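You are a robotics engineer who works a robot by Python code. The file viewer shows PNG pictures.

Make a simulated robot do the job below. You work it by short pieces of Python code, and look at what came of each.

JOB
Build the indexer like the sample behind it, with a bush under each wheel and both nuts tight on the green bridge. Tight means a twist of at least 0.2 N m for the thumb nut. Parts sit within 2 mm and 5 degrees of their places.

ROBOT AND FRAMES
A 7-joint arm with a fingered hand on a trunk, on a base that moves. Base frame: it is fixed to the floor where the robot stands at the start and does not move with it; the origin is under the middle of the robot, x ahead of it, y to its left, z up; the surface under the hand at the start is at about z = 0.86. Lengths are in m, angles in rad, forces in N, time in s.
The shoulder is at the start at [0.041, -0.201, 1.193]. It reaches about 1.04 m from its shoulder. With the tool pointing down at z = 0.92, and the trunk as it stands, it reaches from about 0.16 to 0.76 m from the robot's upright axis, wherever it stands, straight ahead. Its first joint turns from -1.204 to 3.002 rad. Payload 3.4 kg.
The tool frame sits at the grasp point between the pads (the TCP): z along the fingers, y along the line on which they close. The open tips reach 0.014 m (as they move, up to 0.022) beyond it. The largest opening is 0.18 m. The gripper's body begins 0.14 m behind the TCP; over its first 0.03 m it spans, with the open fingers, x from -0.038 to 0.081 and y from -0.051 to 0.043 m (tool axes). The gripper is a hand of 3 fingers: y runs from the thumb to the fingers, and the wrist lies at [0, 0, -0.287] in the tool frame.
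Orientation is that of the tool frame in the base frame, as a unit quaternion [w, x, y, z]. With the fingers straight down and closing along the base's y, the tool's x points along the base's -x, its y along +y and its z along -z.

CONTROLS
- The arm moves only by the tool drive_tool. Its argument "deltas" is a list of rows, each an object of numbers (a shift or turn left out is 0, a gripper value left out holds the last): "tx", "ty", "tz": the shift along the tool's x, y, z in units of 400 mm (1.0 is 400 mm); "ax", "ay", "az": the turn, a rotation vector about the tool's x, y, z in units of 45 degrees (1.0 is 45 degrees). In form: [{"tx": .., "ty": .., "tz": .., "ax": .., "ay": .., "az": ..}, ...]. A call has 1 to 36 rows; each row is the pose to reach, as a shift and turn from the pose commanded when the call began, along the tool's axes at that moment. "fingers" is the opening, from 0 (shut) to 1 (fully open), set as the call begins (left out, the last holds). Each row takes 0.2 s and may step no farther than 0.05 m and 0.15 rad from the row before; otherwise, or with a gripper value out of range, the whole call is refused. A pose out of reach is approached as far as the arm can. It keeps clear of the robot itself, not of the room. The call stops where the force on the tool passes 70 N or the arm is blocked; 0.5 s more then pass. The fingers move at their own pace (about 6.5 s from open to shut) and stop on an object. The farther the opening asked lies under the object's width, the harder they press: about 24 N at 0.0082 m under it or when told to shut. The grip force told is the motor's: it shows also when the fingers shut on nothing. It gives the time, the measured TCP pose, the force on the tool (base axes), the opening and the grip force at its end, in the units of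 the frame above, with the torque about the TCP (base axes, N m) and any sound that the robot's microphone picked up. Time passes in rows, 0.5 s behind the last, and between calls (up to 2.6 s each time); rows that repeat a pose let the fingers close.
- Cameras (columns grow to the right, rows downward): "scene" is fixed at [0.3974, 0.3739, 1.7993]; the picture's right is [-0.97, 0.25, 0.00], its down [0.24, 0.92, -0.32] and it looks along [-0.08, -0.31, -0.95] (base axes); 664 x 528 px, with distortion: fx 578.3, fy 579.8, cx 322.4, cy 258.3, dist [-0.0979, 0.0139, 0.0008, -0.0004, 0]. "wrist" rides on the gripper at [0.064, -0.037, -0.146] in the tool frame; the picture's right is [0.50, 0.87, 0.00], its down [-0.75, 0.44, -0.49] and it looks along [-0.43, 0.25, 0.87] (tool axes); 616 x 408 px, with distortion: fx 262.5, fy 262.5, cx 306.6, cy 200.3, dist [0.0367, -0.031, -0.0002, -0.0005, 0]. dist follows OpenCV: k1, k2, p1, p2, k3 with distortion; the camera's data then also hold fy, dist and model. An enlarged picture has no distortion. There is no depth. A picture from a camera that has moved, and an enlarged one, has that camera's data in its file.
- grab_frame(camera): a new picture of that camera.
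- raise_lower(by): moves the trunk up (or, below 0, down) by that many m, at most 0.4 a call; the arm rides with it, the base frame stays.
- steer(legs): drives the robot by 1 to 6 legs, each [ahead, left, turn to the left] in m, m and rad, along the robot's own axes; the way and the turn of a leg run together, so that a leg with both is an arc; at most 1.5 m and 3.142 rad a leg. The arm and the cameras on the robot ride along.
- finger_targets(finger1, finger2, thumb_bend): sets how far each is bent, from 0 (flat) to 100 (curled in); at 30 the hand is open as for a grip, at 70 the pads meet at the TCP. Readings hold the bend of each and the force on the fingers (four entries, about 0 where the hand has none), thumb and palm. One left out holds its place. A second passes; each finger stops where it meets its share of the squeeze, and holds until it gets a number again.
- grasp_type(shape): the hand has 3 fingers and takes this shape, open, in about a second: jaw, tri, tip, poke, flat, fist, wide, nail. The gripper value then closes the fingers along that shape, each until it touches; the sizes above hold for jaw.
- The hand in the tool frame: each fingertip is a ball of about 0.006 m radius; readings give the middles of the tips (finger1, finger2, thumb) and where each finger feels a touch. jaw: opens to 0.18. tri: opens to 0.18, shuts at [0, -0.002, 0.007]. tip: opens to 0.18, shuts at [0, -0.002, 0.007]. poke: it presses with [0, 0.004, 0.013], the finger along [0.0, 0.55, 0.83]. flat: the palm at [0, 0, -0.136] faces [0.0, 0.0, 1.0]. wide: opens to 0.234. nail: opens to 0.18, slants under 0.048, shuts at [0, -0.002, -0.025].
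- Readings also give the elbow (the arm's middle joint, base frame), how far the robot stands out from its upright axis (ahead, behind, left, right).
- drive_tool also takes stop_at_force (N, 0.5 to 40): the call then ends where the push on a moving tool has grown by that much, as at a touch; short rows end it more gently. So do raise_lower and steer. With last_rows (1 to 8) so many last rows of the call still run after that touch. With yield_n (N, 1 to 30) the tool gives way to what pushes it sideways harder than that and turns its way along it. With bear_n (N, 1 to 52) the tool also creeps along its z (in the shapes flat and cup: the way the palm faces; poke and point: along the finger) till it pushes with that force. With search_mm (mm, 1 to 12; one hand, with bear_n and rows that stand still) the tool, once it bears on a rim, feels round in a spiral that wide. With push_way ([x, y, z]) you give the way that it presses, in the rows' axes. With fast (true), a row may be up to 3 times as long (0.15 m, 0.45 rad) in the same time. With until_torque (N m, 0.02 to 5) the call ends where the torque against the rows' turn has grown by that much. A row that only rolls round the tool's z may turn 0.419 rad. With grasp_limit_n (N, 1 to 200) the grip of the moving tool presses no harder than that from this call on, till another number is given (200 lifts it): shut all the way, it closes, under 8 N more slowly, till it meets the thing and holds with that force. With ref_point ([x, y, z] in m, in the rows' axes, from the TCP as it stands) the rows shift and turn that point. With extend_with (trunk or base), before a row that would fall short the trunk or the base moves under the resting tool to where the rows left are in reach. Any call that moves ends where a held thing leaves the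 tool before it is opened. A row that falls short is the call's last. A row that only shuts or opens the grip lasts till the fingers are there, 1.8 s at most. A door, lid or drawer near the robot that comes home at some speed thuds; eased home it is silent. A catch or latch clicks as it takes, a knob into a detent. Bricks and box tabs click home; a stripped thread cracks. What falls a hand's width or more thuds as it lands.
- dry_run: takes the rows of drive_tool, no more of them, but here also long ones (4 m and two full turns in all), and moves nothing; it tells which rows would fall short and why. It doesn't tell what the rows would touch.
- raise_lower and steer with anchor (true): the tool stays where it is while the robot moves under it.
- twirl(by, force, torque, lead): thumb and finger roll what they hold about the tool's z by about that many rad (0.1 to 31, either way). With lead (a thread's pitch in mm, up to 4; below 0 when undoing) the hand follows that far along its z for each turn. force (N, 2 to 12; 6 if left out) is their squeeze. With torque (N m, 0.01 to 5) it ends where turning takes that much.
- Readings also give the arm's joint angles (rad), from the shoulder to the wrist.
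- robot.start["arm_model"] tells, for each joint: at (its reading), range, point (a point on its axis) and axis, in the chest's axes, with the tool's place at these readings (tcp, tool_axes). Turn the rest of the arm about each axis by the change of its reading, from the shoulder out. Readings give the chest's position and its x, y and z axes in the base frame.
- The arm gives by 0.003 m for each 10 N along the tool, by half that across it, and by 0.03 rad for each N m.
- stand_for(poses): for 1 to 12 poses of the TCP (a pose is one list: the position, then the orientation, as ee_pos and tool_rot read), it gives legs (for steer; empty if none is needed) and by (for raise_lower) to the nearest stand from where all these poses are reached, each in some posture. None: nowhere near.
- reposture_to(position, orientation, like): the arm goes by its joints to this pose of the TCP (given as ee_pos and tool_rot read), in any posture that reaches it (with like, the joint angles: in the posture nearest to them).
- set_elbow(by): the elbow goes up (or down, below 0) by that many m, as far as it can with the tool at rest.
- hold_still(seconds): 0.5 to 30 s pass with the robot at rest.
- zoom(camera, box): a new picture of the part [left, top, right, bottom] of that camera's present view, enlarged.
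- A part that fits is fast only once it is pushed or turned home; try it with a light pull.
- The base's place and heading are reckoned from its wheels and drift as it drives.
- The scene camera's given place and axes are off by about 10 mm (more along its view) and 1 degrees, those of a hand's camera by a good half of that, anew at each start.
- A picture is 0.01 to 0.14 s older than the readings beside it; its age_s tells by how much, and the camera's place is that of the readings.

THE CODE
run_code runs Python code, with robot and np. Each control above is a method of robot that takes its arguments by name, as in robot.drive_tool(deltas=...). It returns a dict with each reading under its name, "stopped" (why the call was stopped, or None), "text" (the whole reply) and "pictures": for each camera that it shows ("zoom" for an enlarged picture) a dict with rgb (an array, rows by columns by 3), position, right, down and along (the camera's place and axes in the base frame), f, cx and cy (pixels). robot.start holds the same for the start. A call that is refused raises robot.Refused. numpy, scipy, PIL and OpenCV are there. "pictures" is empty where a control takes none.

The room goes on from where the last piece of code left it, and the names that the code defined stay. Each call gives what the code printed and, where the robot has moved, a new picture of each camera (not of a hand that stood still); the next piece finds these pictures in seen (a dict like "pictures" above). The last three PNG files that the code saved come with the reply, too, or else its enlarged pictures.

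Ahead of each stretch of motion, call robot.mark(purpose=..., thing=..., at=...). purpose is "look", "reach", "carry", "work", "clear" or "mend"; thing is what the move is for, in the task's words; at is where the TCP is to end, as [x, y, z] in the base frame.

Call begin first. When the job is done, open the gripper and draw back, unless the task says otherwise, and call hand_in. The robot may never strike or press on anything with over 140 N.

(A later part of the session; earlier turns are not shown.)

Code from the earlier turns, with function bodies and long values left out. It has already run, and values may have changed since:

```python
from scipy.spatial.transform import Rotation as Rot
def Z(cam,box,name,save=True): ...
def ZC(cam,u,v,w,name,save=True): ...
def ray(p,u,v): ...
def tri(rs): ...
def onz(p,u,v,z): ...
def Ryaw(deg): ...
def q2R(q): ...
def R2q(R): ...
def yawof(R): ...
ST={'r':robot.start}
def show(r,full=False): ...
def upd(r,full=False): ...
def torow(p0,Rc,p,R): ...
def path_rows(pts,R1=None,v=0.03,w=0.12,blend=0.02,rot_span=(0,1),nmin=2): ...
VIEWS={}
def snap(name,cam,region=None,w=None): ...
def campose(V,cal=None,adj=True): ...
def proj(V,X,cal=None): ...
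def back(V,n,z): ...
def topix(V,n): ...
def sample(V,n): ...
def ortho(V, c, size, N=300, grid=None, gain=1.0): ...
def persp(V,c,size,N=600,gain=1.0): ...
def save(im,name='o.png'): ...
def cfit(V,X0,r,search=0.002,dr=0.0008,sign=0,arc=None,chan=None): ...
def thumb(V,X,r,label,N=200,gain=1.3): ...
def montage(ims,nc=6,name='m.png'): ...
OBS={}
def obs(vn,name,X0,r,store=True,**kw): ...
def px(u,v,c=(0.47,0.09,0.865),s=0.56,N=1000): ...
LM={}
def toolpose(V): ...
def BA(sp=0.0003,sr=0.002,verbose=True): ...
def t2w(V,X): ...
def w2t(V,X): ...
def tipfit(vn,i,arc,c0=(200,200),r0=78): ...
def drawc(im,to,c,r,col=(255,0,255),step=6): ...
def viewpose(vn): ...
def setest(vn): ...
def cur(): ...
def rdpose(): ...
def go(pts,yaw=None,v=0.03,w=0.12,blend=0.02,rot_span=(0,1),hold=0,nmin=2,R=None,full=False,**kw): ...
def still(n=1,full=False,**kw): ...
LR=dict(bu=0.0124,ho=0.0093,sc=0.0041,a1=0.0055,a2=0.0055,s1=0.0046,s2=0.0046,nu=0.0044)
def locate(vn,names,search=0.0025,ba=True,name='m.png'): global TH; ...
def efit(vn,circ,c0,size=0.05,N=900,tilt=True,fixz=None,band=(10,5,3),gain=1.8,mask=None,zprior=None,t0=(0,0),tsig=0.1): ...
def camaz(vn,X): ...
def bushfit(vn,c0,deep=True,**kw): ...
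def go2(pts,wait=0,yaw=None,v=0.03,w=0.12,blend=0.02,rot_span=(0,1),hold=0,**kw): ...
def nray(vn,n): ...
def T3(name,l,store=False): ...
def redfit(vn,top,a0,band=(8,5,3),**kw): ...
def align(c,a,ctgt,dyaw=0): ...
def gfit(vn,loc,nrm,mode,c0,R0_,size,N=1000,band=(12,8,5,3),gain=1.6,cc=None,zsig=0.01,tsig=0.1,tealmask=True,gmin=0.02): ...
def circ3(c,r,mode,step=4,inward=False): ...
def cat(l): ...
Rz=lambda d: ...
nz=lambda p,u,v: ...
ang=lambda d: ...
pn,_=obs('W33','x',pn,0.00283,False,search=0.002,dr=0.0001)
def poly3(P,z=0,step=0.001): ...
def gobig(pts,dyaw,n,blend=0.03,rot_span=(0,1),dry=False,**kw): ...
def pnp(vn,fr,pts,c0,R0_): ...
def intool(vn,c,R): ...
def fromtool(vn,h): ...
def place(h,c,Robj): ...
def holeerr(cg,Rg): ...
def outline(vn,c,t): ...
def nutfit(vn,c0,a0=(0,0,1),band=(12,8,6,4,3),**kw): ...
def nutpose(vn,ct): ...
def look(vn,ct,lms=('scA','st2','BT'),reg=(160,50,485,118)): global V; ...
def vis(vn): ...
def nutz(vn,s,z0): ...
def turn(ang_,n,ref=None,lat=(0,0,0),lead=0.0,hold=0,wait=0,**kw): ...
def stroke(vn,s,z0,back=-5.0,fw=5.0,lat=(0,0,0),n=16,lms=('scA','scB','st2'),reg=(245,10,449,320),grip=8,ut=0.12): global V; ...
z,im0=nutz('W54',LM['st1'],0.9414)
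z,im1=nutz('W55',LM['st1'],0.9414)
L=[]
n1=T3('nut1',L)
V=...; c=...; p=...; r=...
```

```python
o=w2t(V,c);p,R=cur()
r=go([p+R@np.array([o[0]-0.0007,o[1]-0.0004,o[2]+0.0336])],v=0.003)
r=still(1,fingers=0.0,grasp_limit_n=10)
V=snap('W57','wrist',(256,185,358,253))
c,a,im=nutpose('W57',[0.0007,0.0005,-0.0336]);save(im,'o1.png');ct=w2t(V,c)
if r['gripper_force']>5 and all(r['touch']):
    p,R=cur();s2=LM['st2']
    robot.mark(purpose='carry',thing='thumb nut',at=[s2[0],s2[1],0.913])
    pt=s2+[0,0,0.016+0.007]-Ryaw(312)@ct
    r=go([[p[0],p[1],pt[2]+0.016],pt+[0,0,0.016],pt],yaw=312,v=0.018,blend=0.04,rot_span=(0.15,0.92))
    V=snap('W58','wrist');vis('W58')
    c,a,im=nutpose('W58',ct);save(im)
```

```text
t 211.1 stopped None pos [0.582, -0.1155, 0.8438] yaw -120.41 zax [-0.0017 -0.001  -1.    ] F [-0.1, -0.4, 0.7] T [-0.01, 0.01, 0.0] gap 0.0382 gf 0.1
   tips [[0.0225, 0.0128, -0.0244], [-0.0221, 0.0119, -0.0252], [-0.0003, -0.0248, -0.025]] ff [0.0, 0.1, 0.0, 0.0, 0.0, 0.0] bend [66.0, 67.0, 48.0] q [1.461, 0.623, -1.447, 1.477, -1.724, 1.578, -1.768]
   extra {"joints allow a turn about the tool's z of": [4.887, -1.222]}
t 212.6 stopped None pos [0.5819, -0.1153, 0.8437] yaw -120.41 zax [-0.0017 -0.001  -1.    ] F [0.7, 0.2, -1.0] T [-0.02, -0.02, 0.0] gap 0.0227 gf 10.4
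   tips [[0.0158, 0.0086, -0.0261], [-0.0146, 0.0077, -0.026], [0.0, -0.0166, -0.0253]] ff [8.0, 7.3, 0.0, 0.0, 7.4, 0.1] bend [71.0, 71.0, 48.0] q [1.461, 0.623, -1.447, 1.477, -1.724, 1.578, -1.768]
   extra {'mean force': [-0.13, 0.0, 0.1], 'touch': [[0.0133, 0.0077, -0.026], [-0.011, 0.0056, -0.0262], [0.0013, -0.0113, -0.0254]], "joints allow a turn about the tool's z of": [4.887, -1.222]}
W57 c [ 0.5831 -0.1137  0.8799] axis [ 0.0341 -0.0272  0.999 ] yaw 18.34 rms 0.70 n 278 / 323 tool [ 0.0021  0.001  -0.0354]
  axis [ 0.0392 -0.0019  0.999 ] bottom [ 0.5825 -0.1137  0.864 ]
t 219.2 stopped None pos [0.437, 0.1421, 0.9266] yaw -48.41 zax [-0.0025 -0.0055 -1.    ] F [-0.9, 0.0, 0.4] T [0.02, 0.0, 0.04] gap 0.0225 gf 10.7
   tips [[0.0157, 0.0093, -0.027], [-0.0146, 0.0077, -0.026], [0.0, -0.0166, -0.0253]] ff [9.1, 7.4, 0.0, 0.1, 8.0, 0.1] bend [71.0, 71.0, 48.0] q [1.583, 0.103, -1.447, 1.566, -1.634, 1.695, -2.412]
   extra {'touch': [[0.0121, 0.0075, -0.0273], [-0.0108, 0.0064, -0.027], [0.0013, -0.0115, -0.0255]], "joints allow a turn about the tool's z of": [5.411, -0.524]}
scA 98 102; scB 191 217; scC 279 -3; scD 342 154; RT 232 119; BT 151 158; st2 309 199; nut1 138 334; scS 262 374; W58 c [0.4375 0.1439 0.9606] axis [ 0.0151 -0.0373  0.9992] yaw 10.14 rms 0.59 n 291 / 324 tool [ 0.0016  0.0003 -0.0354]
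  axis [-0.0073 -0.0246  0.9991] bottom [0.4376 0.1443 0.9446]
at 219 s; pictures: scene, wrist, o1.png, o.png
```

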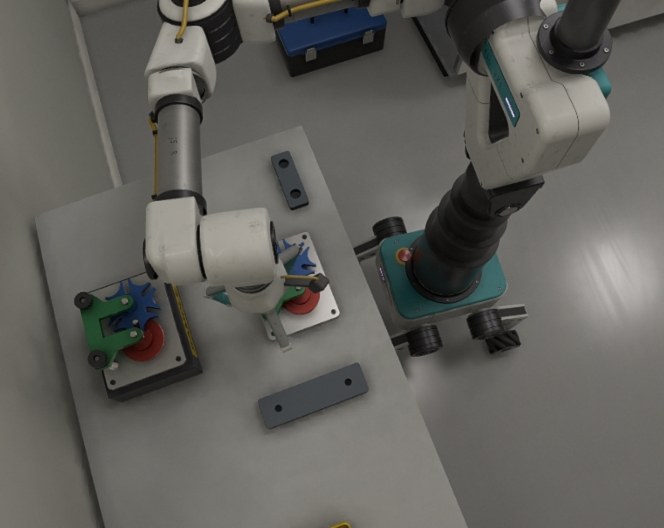

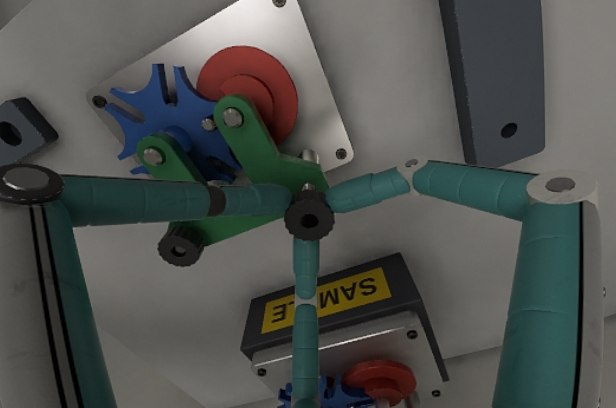

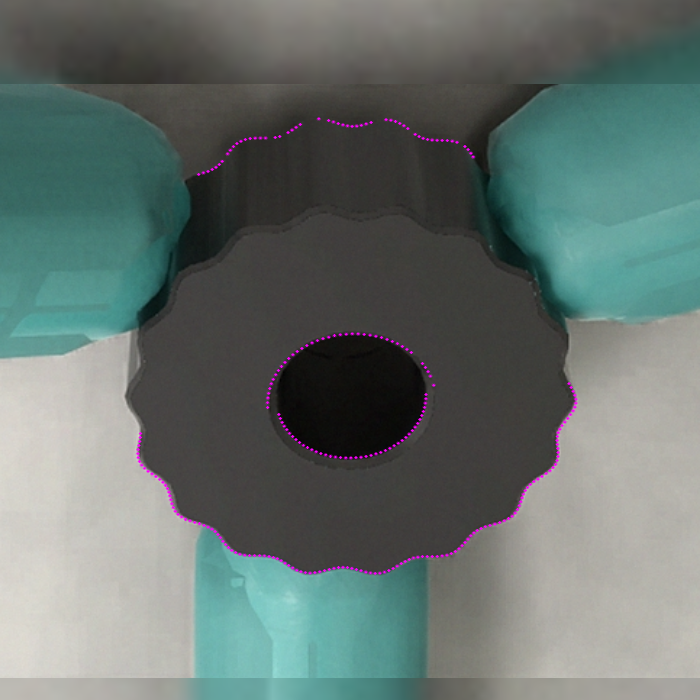

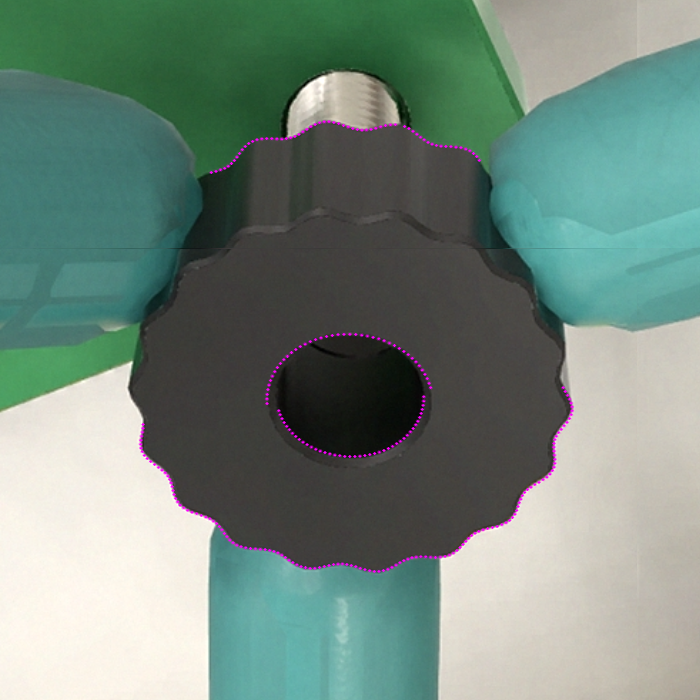

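```python
locate('W58',['scA','scD','RT','BT'],name='m0.png',search=0.003)
def nutpose2(vn,ct):
    c,a,im=nutpose(vn,ct);o=campose(VIEWS[vn])[0];d=c-o;c=c+d/abs(d[2])*0.0007;print('  corrected bottom',c-0.016*a,'stud',LM['st2']);return c,a,im
c,a,im=nutpose2('W58',ct);cbt=w2t(V,c-0.016*a)
s2=LM['st2'];p,R=cur();Rt=Rot.from_rotvec([-0.004,0.002,0]).as_matrix()@R
r=go([s2+[0,0,0.0018]-Rt@cbt],R=Rt,v=0.003)
V=snap('W59','wrist',(70,90,376,170));snap('W59','wrist',(256,185,358,253))
locate('W59',['scA','scD','RT','BT'],name='m0.png',search=0.003)
c,a,im=nutpose2('W59',ct);save(im)
```

```text
W58 scA [0.3523 0.019  0.8774] r 4.18 e 0.05 ok 0.99
W58 scD [0.4405 0.1693 0.8774] r 4.18 e 0.03 ok 0.98
W58 RT [0.3839 0.1191 0.931 ] r 3.45 e 0.03 ok 0.99
W58 BT [0.3895 0.0673 0.931 ] r 3.65 e 0.09 ok 0.75
cost 88.67141611442662 n 851 wrist [-0.8895 -2.9442  0.1844 -6.0834  4.158  -7.0376] +- [0.1708 0.2529 0.3872 0.7985 0.8451 0.9979]
scene [ -2.5222   3.0763  -3.8777  12.1648 -10.8515  -0.5918]
est W58 [0.4381 0.1428 0.9255] yaw -48.48 [-0.0004 -0.0051 -1.    ]
W58 c [0.4373 0.1444 0.961 ] axis [ 0.0168 -0.0371  0.9992] yaw 10.17 rms 0.62 n 291 / 324 tool [ 0.0016  0.0003 -0.0354]
  axis [-0.0056 -0.0244  0.9991] bottom [0.4374 0.1448 0.945 ]
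  corrected bottom [0.4378 0.1447 0.9443] stud [0.4371 0.1442 0.9384]
t 220.2 stopped None pos [0.4378, 0.1411, 0.9218] yaw -48.41 zax [-0.0025 -0.0055 -1.    ] F [-0.6, 0.8, -0.6] T [-0.01, -0.02, 0.0] gap 0.0225 gf 9.8
   tips [[0.0157, 0.0093, -0.027], [-0.0146, 0.0077, -0.026], [0.0, -0.0166, -0.0253]] ff [9.0, 7.4, 0.0, 0.0, 8.1, 0.1] bend [71.0, 71.0, 48.0] q [1.578, 0.106, -1.452, 1.569, -1.639, 1.689, -2.412]
   extra {'touch': [[0.012, 0.0067, -0.0266], [-0.0111, 0.0065, -0.0263], [0.0018, -0.0116, -0.0256]], "joints allow a turn about the tool's z of": [5.411, -0.524]}
W59 scA [0.3516 0.0202 0.8774] r 4.17 e 0.05 ok 0.97
W59 scD [0.4394 0.1705 0.8774] r 4.18 e 0.04 ok 0.99
W59 RT [0.383  0.1205 0.931 ] r 3.44 e 0.03 ok 1.00
W59 BT [0.3886 0.0687 0.931 ] r 3.63 e 0.10 ok 0.78
cost 90.88824885612753 n 865 wrist [-0.8987 -2.9353  0.2046 -6.0555  4.1735 -7.1475] +- [0.1692 0.2526 0.3873 0.7943 0.8328 0.9891]
scene [ -2.3777   3.1463  -3.9024  12.2108 -10.9741  -0.6909]
est W59 [0.4378 0.1421 0.9206] yaw -48.43 [ 0.0003 -0.0066 -1.    ]
W59 c [0.4369 0.1437 0.9562] axis [ 0.0231 -0.0359  0.9991] yaw 10.22 rms 0.61 n 292 / 324 tool [ 0.0017  0.0003 -0.0356]
  axis [ 0.0007 -0.0233  0.999 ] bottom [0.4369 0.1441 0.9402]
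  corrected bottom [0.4373 0.144  0.9395] stud [0.437  0.1442 0.9383]
at 220 s; pictures: scene, wrist, m0.png, o.png
```

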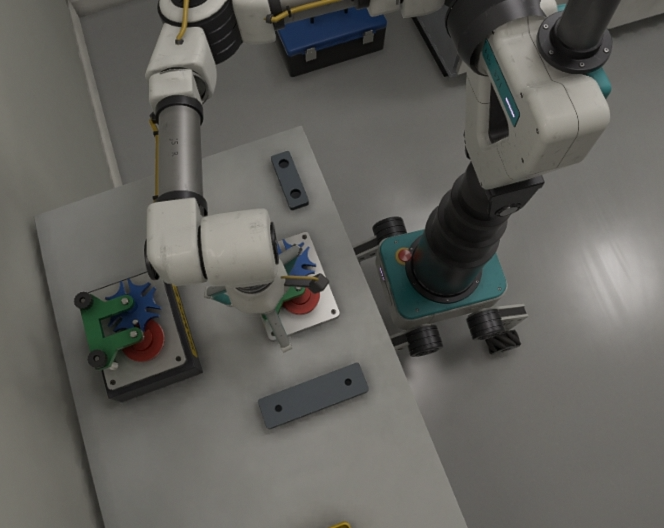

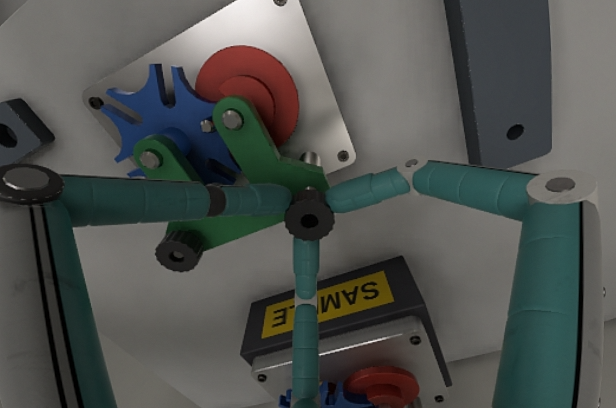

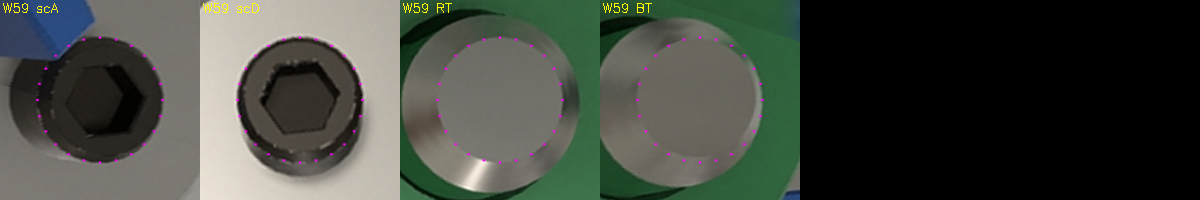

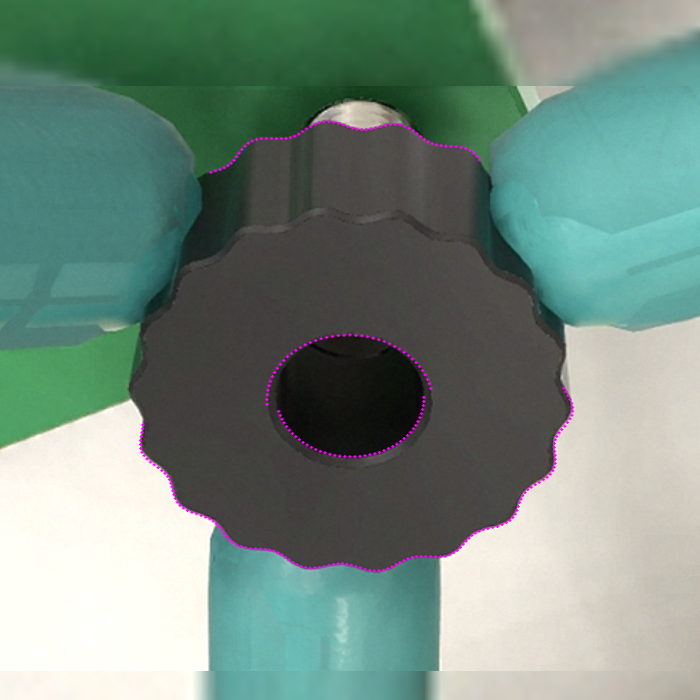

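```python
p,R=cur();d=np.array([-0.0004,0.0003,0])
r=go([p+d+[0,0,-0.0004],p+d+[0,0,-0.0105]],v=0.0013,blend=0.0003,hold=1,stop_at_force=2.5)
V=snap('W60','wrist',(65,90,376,170));snap('W60','wrist',(256,185,358,253))
locate('W60',['scA','scD','RT'],name='m0.png',search=0.003)
c,a,im=nutpose2('W60',ct);save(im)
```

```text
t 223.2 stopped stopped in row 13: the force on the tool changed by as much as was asked; the commanded pose now lies on the row's line, as far along as the tool got pos [0.4369, 0.1433, 0.9122] yaw -48.41 zax [-0.0025 -0.0055 -1.    ] F [-1.0, -1.5, 0.5] T [0.02, -0.04, 0.02] gap 0.0229 gf 10.5
   tips [[0.0159, 0.0092, -0.026], [-0.0146, 0.0077, -0.026], [0.0, -0.0166, -0.0253]] ff [8.4, 7.4, 0.0, 0.0, 8.7, 0.0] bend [71.0, 71.0, 48.0] q [1.566, 0.105, -1.461, 1.569, -1.649, 1.677, -2.412]
   extra {'touch': [[0.0114, 0.0069, -0.0256], [-0.0115, 0.0064, -0.0263], [0.001, -0.0111, -0.0262]], "joints allow a turn about the tool's z of": [5.411, -0.524], 'stopped in row 13': "the force on the tool changed by as much as was asked; the commanded pose now lies on the row's line, as far along as the tool got"}
W60 scA [0.3521 0.0189 0.8773] r 4.19 e 0.06 ok 0.92
W60 scD [0.44   0.1695 0.8773] r 4.18 e 0.03 ok 0.98
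W60 RT [0.3836 0.1192 0.931 ] r 3.45 e 0.04 ok 0.97
cost 91.47177157834912 n 877 wrist [-0.8895 -2.9371  0.2039 -6.0718  4.1405 -7.1251] +- [0.1675 0.2522 0.3872 0.7913 0.8215 0.9807]
scene [ -2.3776   3.1546  -3.8409  12.226  -10.9809  -0.6883]
est W60 [0.4374 0.1426 0.9118] yaw -48.40 [-0.0001 -0.0052 -1.    ]
W60 c [0.4365 0.1444 0.9474] axis [ 0.0285 -0.008   0.9996] yaw 9.92 rms 0.65 n 294 / 324 tool [ 0.0019  0.0005 -0.0355]
  axis [0.0061 0.0047 0.9995] bottom [0.4364 0.1444 0.9314]
  corrected bottom [0.4369 0.1442 0.9307] stud [0.437  0.1442 0.9383]
at 223 s; pictures: scene, wrist, m0.png, o.png
```

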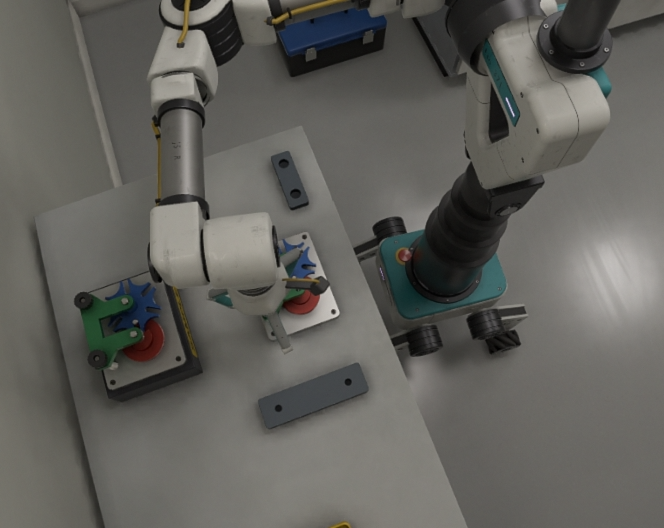

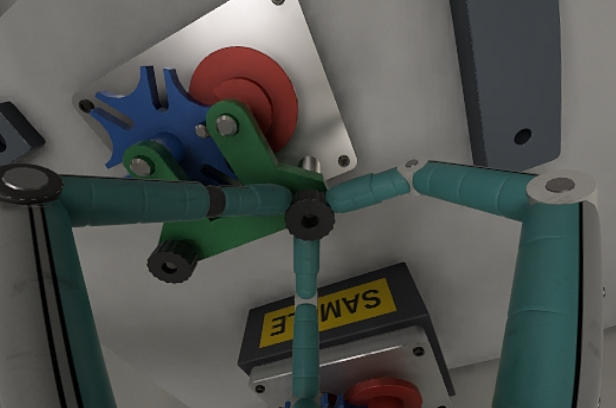

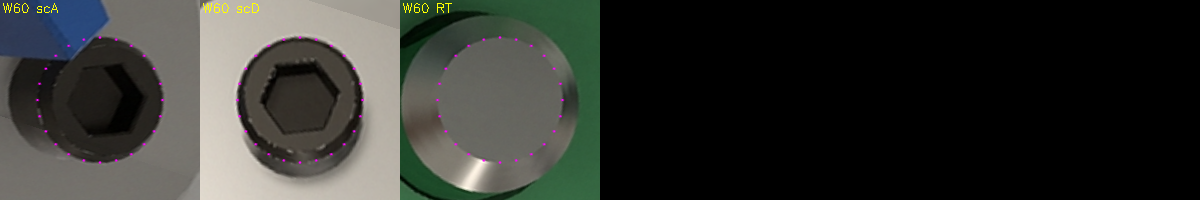

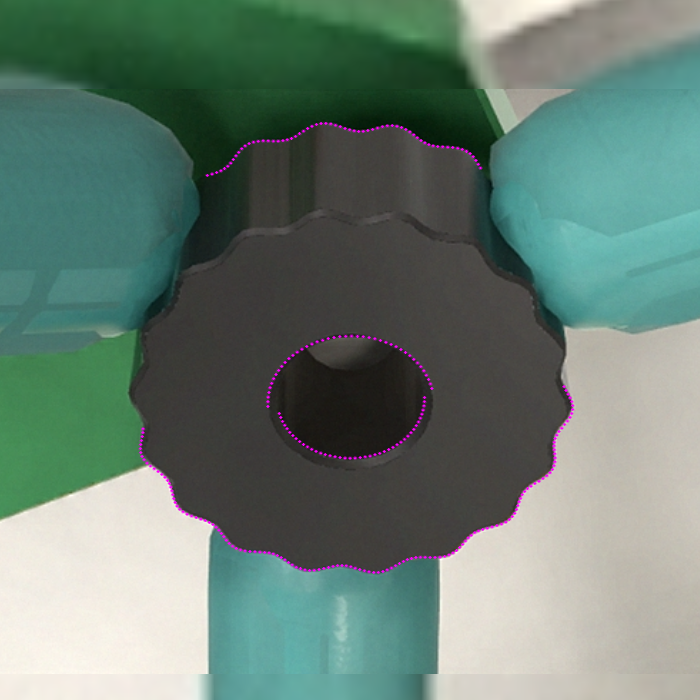

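```python
p,R=cur();robot.mark(purpose='work',thing='thumb nut',at=[s2[0],s2[1],0.9075])
r=turn(4.9,18,ref=(0.0012,0.0006,-0.028),lat=(-0.0001,-0.0002,0),bear_n=2.0,until_torque=0.15)
V=snap('W61','wrist');vis('W61')
c,a,im=nutpose2('W61',[0.0015,0.0005,-0.0355]);save(im)
```

```text
t 227.2 stopped None pos [0.4377, 0.1433, 0.9126] yaw 30.85 zax [-0.0039 -0.0011 -1.    ] F [0.8, -0.2, 3.0] T [0.01, 0.05, 0.04] gap 0.0232 gf 10.0
   tips [[0.015, 0.0091, -0.026], [-0.0155, 0.0069, -0.0264], [0.0, -0.0166, -0.0253]] ff [7.8, 8.1, 0.1, 0.0, 8.6, 0.0] bend [71.0, 71.0, 48.0] q [1.44, 0.086, -1.316, 1.567, -1.778, 1.808, 2.463]
   extra {'touch': [[0.0122, 0.0063, -0.0256], [-0.0108, 0.0073, -0.0264], [-0.0005, -0.0106, -0.0262]], "joints allow a turn about the tool's z of": [0.524, -5.411]}
scA 341 -136; scB 180 15; scC 454 117; scD 321 198; RT 386 118; BT 324 1; st2 310 214; nut1 442 286; scS -45 202; W61 c [0.4373 0.1447 0.9461] axis [0.009  0.0244 0.9997] yaw 10.83 rms 0.63 n 287 / 323 tool [ 0.0013  0.0008 -0.036 ]
  axis [-0.0076  0.0048  0.9998] bottom [0.4374 0.1446 0.9301]
  corrected bottom [0.4376 0.145  0.9294] stud [0.437  0.1442 0.9383]
at 227 s; pictures: scene, wrist, o.png
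```

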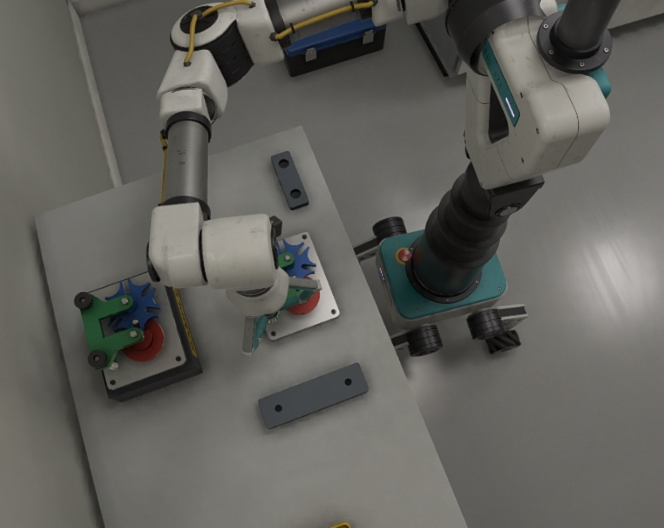

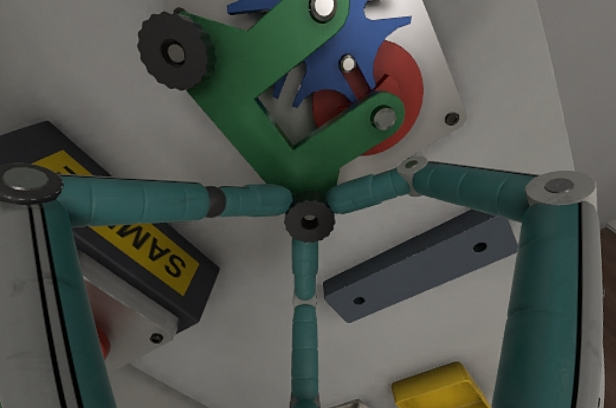

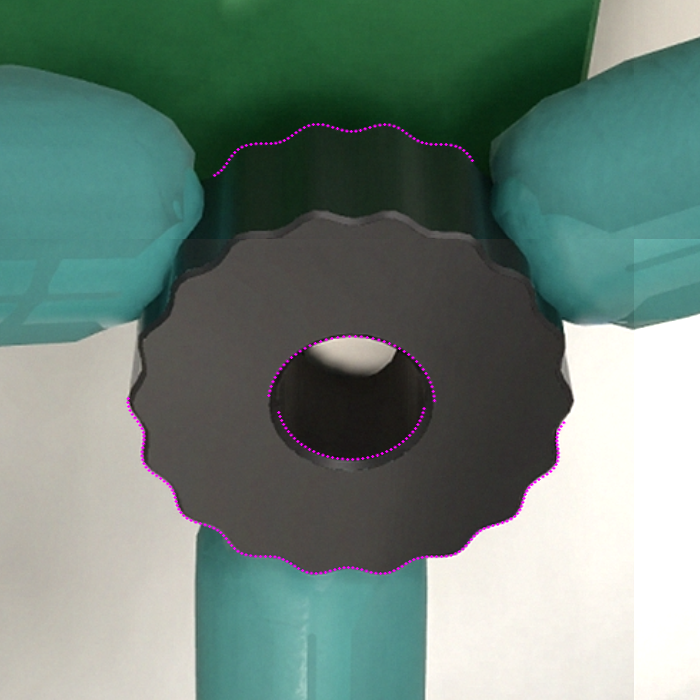

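```python
LM['PIN']=pn.copy();LR['PIN']=0.00283;TH=[];obs('S56','PIN',pn,0.00283,search=0.002,dr=0.0001);obs('W60','PIN',pn,0.00283,search=0.002,dr=0.0001)
locate('W61',['scC','st1','RT','PIN'],name='m1.png',search=0.003)
z,im=nutz('W61',LM['st2'],0.946)
p,R=cur();s2=LM['st2'];lat=s2-(p+R@[0.0003,0.0002,-0.03]);lat[2]=0.0028;print(lat)
r=stroke('W62',s2,0.945,back=-4.95,fw=4.95,lat=lat,lms=('scC','st1','RT','PIN'),reg=(160,40,466,244))
```

```text
S56 PIN [0.3863 0.0932 0.902 ] r 2.88 e 0.03 ok 1.00
W60 PIN [0.3863 0.0935 0.902 ] r 2.82 e 0.02 ok 0.99
W61 scC [0.3374 0.1592 0.8774] r 4.19 e 0.03 ok 1.00
W61 st1 [0.4472 0.0554 0.9383] r 3.02 e 0.02 ok 1.00
W61 RT [0.3851 0.1164 0.931 ] r 3.67 e 0.11 ok 0.73
W61 PIN [0.3867 0.0943 0.902 ] r 2.82 e 0.01 ok 1.00
cost 140.84685043256687 n 898 wrist [-0.8879 -2.8681  0.1858 -5.7     4.1068 -7.08  ] +- [0.1662 0.2514 0.3858 0.7868 0.8177 0.976 ]
scene [ -2.4553   2.9755  -4.0381  12.0087 -10.8824  -0.6407]
big ('W61', 'RT') [ 9.986  14.1059]
est W61 [0.4381 0.144  0.9109] yaw 30.79 [-0.0025 -0.0051 -1.    ]
W61 c [0.4367 0.1442 0.9466] axis [0. 0. 1.] yaw 11.06 rms 0.88 n 280 / 323 tool [ 0.0012  0.0008 -0.0357]
  on stud axis [0.4368 0.1443 0.9464] off 0.0002818428425944434
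[-0.0008  0.0001  0.0028]
t 228.6 stopped None pos [0.4379, 0.143, 0.9098] yaw 30.96 zax [-0.0039 -0.0011 -1.    ] F [0.0, -0.9, 0.2] T [0.0, 0.01, -0.03] gap 0.0313 gf 0.0
   tips [[0.0195, 0.0111, -0.0256], [-0.0187, 0.0098, -0.025], [-0.0009, -0.0225, -0.0248]] ff [0.0, 0.1, 0.1, 0.0, 0.0, 0.0] bend [69.0, 69.0, 48.0] q [1.44, 0.084, -1.316, 1.567, -1.78, 1.806, 2.461]
   extra {'mean force': [0.87, -0.33, 0.99], "joints allow a turn about the tool's z of": [0.524, -5.411]}
t 232.1 stopped None pos [0.4373, 0.1437, 0.912] yaw -45.28 zax [-0.0008 -0.0018 -1.    ] F [0.0, -0.1, 0.6] T [-0.01, -0.03, 0.0] gap 0.0314 gf 0.0
   tips [[0.0195, 0.0111, -0.0256], [-0.0196, 0.0112, -0.0244], [-0.0009, -0.0225, -0.0248]] ff [0.0, 0.1, 0.0, 0.1, 0.1, 0.0] bend [69.0, 69.0, 48.0] q [1.602, 0.106, -1.504, 1.566, -1.614, 1.635, -2.463]
   extra {"joints allow a turn about the tool's z of": [5.411, -0.524]}
t 233.3 stopped None pos [0.437, 0.1435, 0.9118] yaw -45.43 zax [ 0.0018 -0.0008 -1.    ] F [-0.8, -0.4, -0.3] T [0.01, 0.02, -0.01] gap 0.0229 gf 5.7
   tips [[0.0151, 0.0093, -0.0249], [-0.0151, 0.0094, -0.024], [0.0006, -0.0173, -0.0249]] ff [4.0, 3.8, 0.1, 0.1, 4.9, 0.0] bend [71.0, 71.0, 48.0] q [1.602, 0.106, -1.504, 1.567, -1.614, 1.635, -2.459]
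   extra {'mean force': [-0.37, -0.11, 0.23], 'touch': [[0.0111, 0.007, -0.0258], [-0.0109, 0.007, -0.0254], [-0.0003, -0.0128, -0.0251]], "joints allow a turn about the tool's z of": [5.411, -0.524]}
t 237.0 stopped None pos [0.437, 0.1442, 0.9119] yaw 30.74 zax [ 0.0005 -0.0019 -1.    ] F [-1.1, -0.4, -0.3] T [-0.03, -0.02, 0.07] gap 0.0226 gf 7.8
   tips [[0.015, 0.0085, -0.0263], [-0.0143, 0.0089, -0.0257], [0.0, -0.0166, -0.0254]] ff [7.3, 5.0, 0.1, 0.0, 6.6, 0.1] bend [71.0, 71.0, 48.0] q [1.494, 0.094, -1.381, 1.567, -1.724, 1.749, 2.477]
   extra {'touch': [[0.0109, 0.0074, -0.0261], [-0.0095, 0.0071, -0.0262], [0.0004, -0.0133, -0.026]], "joints allow a turn about the tool's z of": [0.524, -5.411]}
W62 scC [0.3372 0.1572 0.8774] r 4.16 e 0.03 ok 1.00
W62 st1 [0.4462 0.0541 0.9383] r 2.99 e 0.02 ok 1.00
W62 RT [0.3837 0.1184 0.9308] r 3.43 e 0.04 ok 0.99
W62 PIN [0.3864 0.0926 0.9027] r 2.78 e 0.01 ok 1.00
cost 144.22938930029505 n 912 wrist [-0.9016 -2.8339  0.1961 -5.5472  4.208  -7.0284] +- [0.1633 0.2505 0.3855 0.7786 0.8061 0.9683]
scene [ -2.4825   3.0409  -3.9137  12.085  -10.8678  -0.6204]
big ('W61', 'RT') [10.4714 14.6324]
est W62 [0.4377 0.1445 0.9112] yaw 30.77 [-0.0011 -0.0017 -1.    ]
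W62 c [0.4368 0.1437 0.945 ] axis [0. 0. 1.] yaw 10.22 rms 0.93 n 284 / 323 tool [ 0.0012 -0.0003 -0.0338]
  on stud axis [0.4371 0.1442 0.9442] off 1.018605435960326e-05
at 237 s; pictures: scene, wrist, m1.png, m0.png, o.png
```

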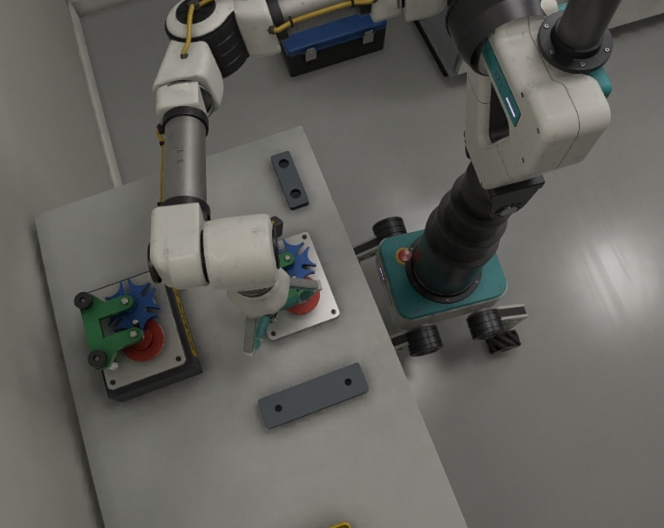

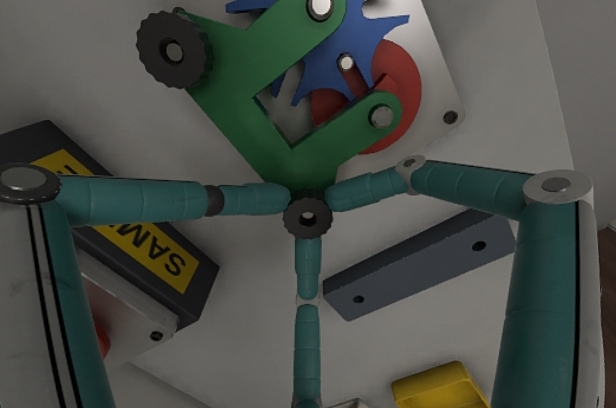

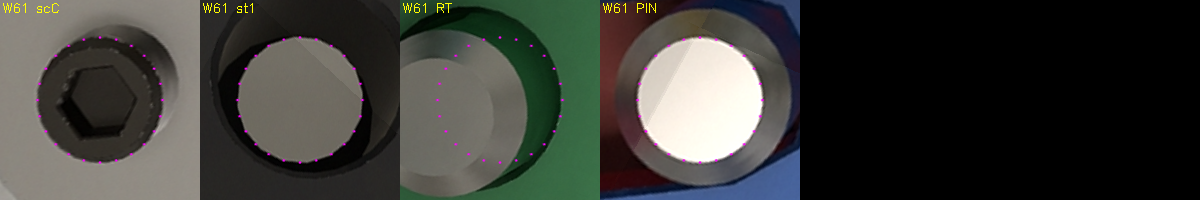

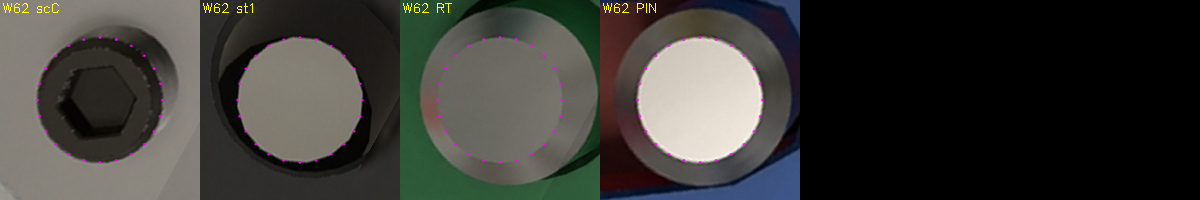

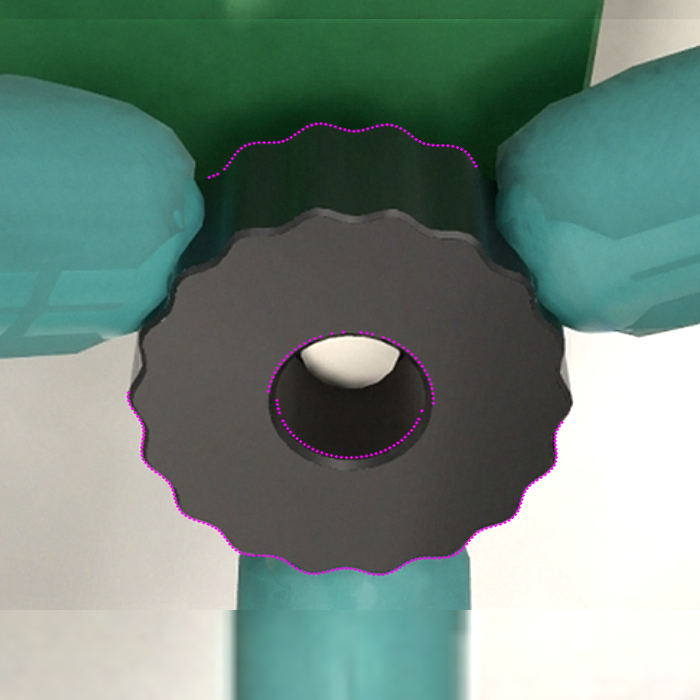

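```python
OBS.pop(('W61','RT'))
for i,(z0,n_) in enumerate([(0.9435,16),(0.9425,16),(0.9417,20)]):
    r=stroke('W%d'%(63+i),LM['st2'],z0,back=-4.95,fw=4.95,n=n_,lms=('scC','st1','PIN'),reg=(160,40,466,244),grip=10,ut=0.1,lat=(-0.0002,-0.0001,0) if i==0 else (0,0,0))
    if r['stopped']: break
```

```text
t 238.4 stopped None pos [0.4373, 0.1439, 0.913] yaw 30.74 zax [-0.0009 -0.0044 -1.    ] F [0.3, -0.6, 0.7] T [0.01, 0.03, 0.03] gap 0.0318 gf 0.2
   tips [[0.0184, 0.0101, -0.0254], [-0.0195, 0.0124, -0.0249], [0.0008, -0.0221, -0.0248]] ff [0.1, 0.0, 0.1, 0.1, 0.0, 0.0] bend [69.0, 69.0, 48.0] q [1.494, 0.094, -1.379, 1.569, -1.723, 1.751, 2.477]
   extra {'mean force': [-0.65, -0.24, -0.24], "joints allow a turn about the tool's z of": [0.524, -5.411]}
t 242.0 stopped None pos [0.438, 0.1439, 0.9128] yaw -45.39 zax [-0.0015 -0.0037 -1.    ] F [0.0, 0.7, -0.4] T [-0.02, 0.01, 0.0] gap 0.0319 gf 0.1
   tips [[0.0186, 0.0105, -0.025], [-0.0194, 0.0119, -0.0231], [0.0008, -0.0221, -0.0248]] ff [0.1, 0.0, 0.0, 0.0, 0.1, 0.0] bend [69.0, 68.0, 48.0] q [1.604, 0.106, -1.51, 1.566, -1.611, 1.634, -2.464]
   extra {"joints allow a turn about the tool's z of": [5.411, -0.524]}
t 243.2 stopped None pos [0.4374, 0.1435, 0.912] yaw -45.54 zax [-0.0015 -0.0037 -1.    ] F [-0.3, -1.8, 0.1] T [0.02, 0.0, 0.01] gap 0.0221 gf 7.1
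   tips [[0.0147, 0.0081, -0.0248], [-0.0141, 0.0082, -0.0251], [0.0, -0.0166, -0.0256]] ff [6.0, 5.3, 0.0, 0.0, 6.6, 0.1] bend [71.0, 71.0, 48.0] q [1.604, 0.106, -1.51, 1.566, -1.611, 1.634, -2.463]
   extra {'mean force': [-0.05, -0.33, -0.02], 'touch': [[0.0122, 0.0067, -0.0244], [-0.0104, 0.0054, -0.0254], [0.0004, -0.0127, -0.0253]], "joints allow a turn about the tool's z of": [5.411, -0.524]}
t 247.0 stopped None pos [0.4357, 0.1435, 0.9117] yaw 30.74 zax [-0.0039 -0.0011 -1.    ] F [0.3, 2.5, -0.3] T [-0.04, 0.0, 0.01] gap 0.0219 gf 8.4
   tips [[0.0147, 0.0081, -0.0248], [-0.0141, 0.0082, -0.0251], [0.0, -0.0166, -0.0256]] ff [6.3, 7.0, 0.0, 0.0, 6.1, 0.1] bend [71.0, 71.0, 48.0] q [1.489, 0.096, -1.375, 1.569, -1.728, 1.752, 2.48]
   extra {'touch': [[0.011, 0.006, -0.0251], [-0.0108, 0.0061, -0.0248], [-0.0008, -0.012, -0.0247]], "joints allow a turn about the tool's z of": [0.524, -5.411]}
W63 scC [0.3368 0.1583 0.8773] r 4.20 e 0.04 ok 0.99
W63 st1 [0.4469 0.0545 0.9383] r 3.02 e 0.02 ok 1.00
W63 PIN [0.3864 0.0934 0.9023] r 2.82 e 0.02 ok 1.00
cost 96.61949025685323 n 922 wrist [-0.9231 -2.8831  0.1783 -5.758   4.3351 -7.0176] +- [0.1614 0.2489 0.3843 0.77   0.798  0.9588]
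scene [ -2.3478   3.2519  -3.8734  12.3008 -11.0085  -0.6168]
est W63 [0.4376 0.1442 0.9105] yaw 30.63 [-0.0021 -0.0009 -1.    ]
W63 c [0.4368 0.1437 0.9442] axis [0. 0. 1.] yaw 7.84 rms 0.93 n 285 / 323 tool [ 0.001  -0.     -0.0337]
  on stud axis [0.4371 0.1442 0.9433] off 2.1949672701663473e-05
t 248.1 stopped None pos [0.4359, 0.1442, 0.9118] yaw 30.74 zax [-0.0014 -0.0025 -1.    ] F [0.5, 0.4, 0.7] T [-0.02, -0.01, 0.01] gap 0.0306 gf 0.1
   tips [[0.0186, 0.0107, -0.0249], [-0.0198, 0.0111, -0.0249], [0.0005, -0.0216, -0.0259]] ff [0.0, 0.0, 0.0, 0.0, 0.0, 0.0] bend [69.0, 69.0, 48.0] q [1.489, 0.096, -1.375, 1.571, -1.726, 1.752, 2.478]
   extra {'mean force': [-0.05, 1.22, -0.04], "joints allow a turn about the tool's z of": [0.524, -5.411]}
t 251.6 stopped None pos [0.4373, 0.1421, 0.9118] yaw -45.28 zax [ 0.0018 -0.0008 -1.    ] F [0.4, 0.2, 0.1] T [0.0, 0.01, 0.02] gap 0.031 gf 0.0
   tips [[0.0186, 0.0107, -0.0249], [-0.0198, 0.0111, -0.0249], [0.0005, -0.0216, -0.0259]] ff [0.0, 0.1, 0.0, 0.1, 0.1, 0.0] bend [68.0, 69.0, 48.0] q [1.602, 0.112, -1.51, 1.573, -1.613, 1.628, -2.463]
   extra {"joints allow a turn about the tool's z of": [5.411, -0.524]}
t 252.8 stopped None pos [0.4372, 0.1426, 0.9116] yaw -45.54 zax [ 0.0011 -0.0026 -1.    ] F [-0.6, 1.4, 0.2] T [-0.01, 0.0, -0.01] gap 0.0217 gf 7.1
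   tips [[0.0155, 0.0094, -0.0247], [-0.013, 0.0075, -0.0248], [0.0004, -0.0171, -0.0244]] ff [6.2, 4.9, 0.0, 0.0, 6.1, 0.0] bend [71.0, 71.0, 48.0] q [1.602, 0.11, -1.511, 1.571, -1.614, 1.628, -2.461]
   extra {'mean force': [-0.32, 0.14, 0.27], 'touch': [[0.0124, 0.0059, -0.0251], [-0.0099, 0.007, -0.0249], [-0.0003, -0.0123, -0.0245]], "joints allow a turn about the tool's z of": [5.411, -0.524]}
t 257.1 stopped None pos [0.4384, 0.1435, 0.91] yaw 31.21 zax [-0.0014 -0.0025 -1.    ] F [2.0, -0.4, -0.8] T [0.03, 0.04, 0.01] gap 0.022 gf 7.3
   tips [[0.0155, 0.0094, -0.0247], [-0.0141, 0.009, -0.0256], [0.0, -0.0171, -0.0266]] ff [5.9, 5.6, 0.0, 0.0, 5.9, 0.0] bend [71.0, 71.0, 48.0] q [1.489, 0.094, -1.377, 1.567, -1.728, 1.752, 2.473]
   extra {'touch': [[0.0122, 0.0072, -0.0244], [-0.0101, 0.0072, -0.0251], [-0.0004, -0.0121, -0.026]], "joints allow a turn about the tool's z of": [0.524, -5.411]}
W64 scC [0.3364 0.158  0.8773] r 4.18 e 0.03 ok 1.00
W64 st1 [0.446  0.0547 0.9383] r 3.01 e 0.02 ok 1.00
W64 PIN [0.3858 0.0934 0.902 ] r 2.81 e 0.02 ok 1.00
cost 97.91546693384122 n 934 wrist [-0.9471 -2.8664  0.1772 -5.6792  4.44   -7.081 ] +- [0.1604 0.2483 0.3837 0.7656 0.7946 0.9531]
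scene [ -2.3309   3.2992  -3.8364  12.3596 -11.0172  -0.7289]
est W64 [0.4377 0.1443 0.9095] yaw 31.06 [-0.0022 -0.0027 -1.    ]
W64 c [0.4367 0.1437 0.9431] axis [0. 0. 1.] yaw 6.45 rms 0.92 n 285 / 323 tool [ 0.0012 -0.     -0.0336]
  on stud axis [0.437  0.1443 0.9422] off 4.5595134613806125e-05
t 258.9 stopped None pos [0.4367, 0.1431, 0.912] yaw 31.21 zax [ 0.0011 -0.0039 -1.    ] F [-0.4, -0.5, 0.3] T [0.03, 0.03, 0.02] gap 0.0314 gf 0.0
   tips [[0.0196, 0.0111, -0.0249], [-0.0187, 0.0114, -0.0251], [-0.0002, -0.0221, -0.0257]] ff [0.0, 0.0, 0.0, 0.0, 0.0, 0.0] bend [68.0, 68.0, 48.0] q [1.491, 0.094, -1.375, 1.569, -1.726, 1.754, 2.475]
   extra {'mean force': [0.64, 0.17, -0.61], "joints allow a turn about the tool's z of": [0.524, -5.411]}
t 262.5 stopped None pos [0.4366, 0.143, 0.9085] yaw -45.65 zax [-0.0018  0.0008 -1.    ] F [-1.0, 0.6, 0.1] T [-0.04, 0.01, 0.03] gap 0.0314 gf 0.1
   tips [[0.0196, 0.0111, -0.0249], [-0.0187, 0.0114, -0.0251], [-0.0002, -0.0221, -0.0257]] ff [0.0, 0.1, 0.0, 0.0, 0.0, 0.0] bend [68.0, 68.0, 48.0] q [1.6, 0.11, -1.511, 1.571, -1.613, 1.627, -2.457]
   extra {"joints allow a turn about the tool's z of": [5.411, -0.524]}
t 263.6 stopped None pos [0.437, 0.1436, 0.9088] yaw -45.80 zax [-0.0045 -0.0003 -1.    ] F [1.3, -0.6, -0.7] T [0.02, 0.06, 0.01] gap 0.0222 gf 7.1
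   tips [[0.0157, 0.009, -0.0261], [-0.0148, 0.0081, -0.0246], [-0.0001, -0.0168, -0.0255]] ff [6.2, 6.5, 0.1, 0.1, 6.5, 0.0] bend [71.0, 71.0, 48.0] q [1.6, 0.11, -1.511, 1.569, -1.613, 1.627, -2.454]
   extra {'mean force': [0.3, -0.18, 0.34], 'touch': [[0.0117, 0.0063, -0.0262], [-0.0118, 0.0062, -0.0251], [0.0004, -0.0126, -0.026]], "joints allow a turn about the tool's z of": [5.411, -0.524]}
t 268.5 stopped None pos [0.4373, 0.1428, 0.908] yaw 30.60 zax [ 0.0005 -0.0019 -1.    ] F [-1.7, 0.2, -0.1] T [-0.01, 0.0, 0.03] gap 0.0218 gf 7.2
   tips [[0.0149, 0.0089, -0.0259], [-0.0157, 0.0089, -0.0261], [0.0, -0.018, -0.0246]] ff [5.3, 5.3, 0.1, 0.0, 5.7, 0.0] bend [71.0, 71.0, 48.0] q [1.494, 0.098, -1.384, 1.573, -1.726, 1.745, 2.484]
   extra {'touch': [[0.0119, 0.0055, -0.025], [-0.011, 0.0059, -0.0251], [-0.0006, -0.0121, -0.0238]], "joints allow a turn about the tool's z of": [0.524, -5.411]}
W65 scC [0.3359 0.1569 0.8773] r 4.19 e 0.04 ok 1.00
W65 st1 [0.4463 0.0532 0.9382] r 3.03 e 0.02 ok 1.00
W65 PIN [0.3855 0.092  0.902 ] r 2.83 e 0.02 ok 1.00
cost 100.73524757384034 n 946 wrist [-0.9539 -2.8572  0.2093 -5.7     4.4737 -7.104 ] +- [0.1596 0.2487 0.3851 0.7609 0.7919 0.9494]
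scene [ -2.3427   3.2645  -3.6883  12.3498 -11.0109  -0.7991]
est W65 [0.4376 0.1438 0.9081] yaw 30.67 [ 0.0026 -0.0042 -1.    ]
W65 c [0.4367 0.1437 0.9421] axis [0. 0. 1.] yaw 4.51 rms 0.94 n 288 / 324 tool [ 0.0008  0.0002 -0.034 ]
  on stud axis [0.437  0.1442 0.9413] off 1.0423757008985824e-05
at 269 s; pictures: scene, wrist, m0.png, o.png
```

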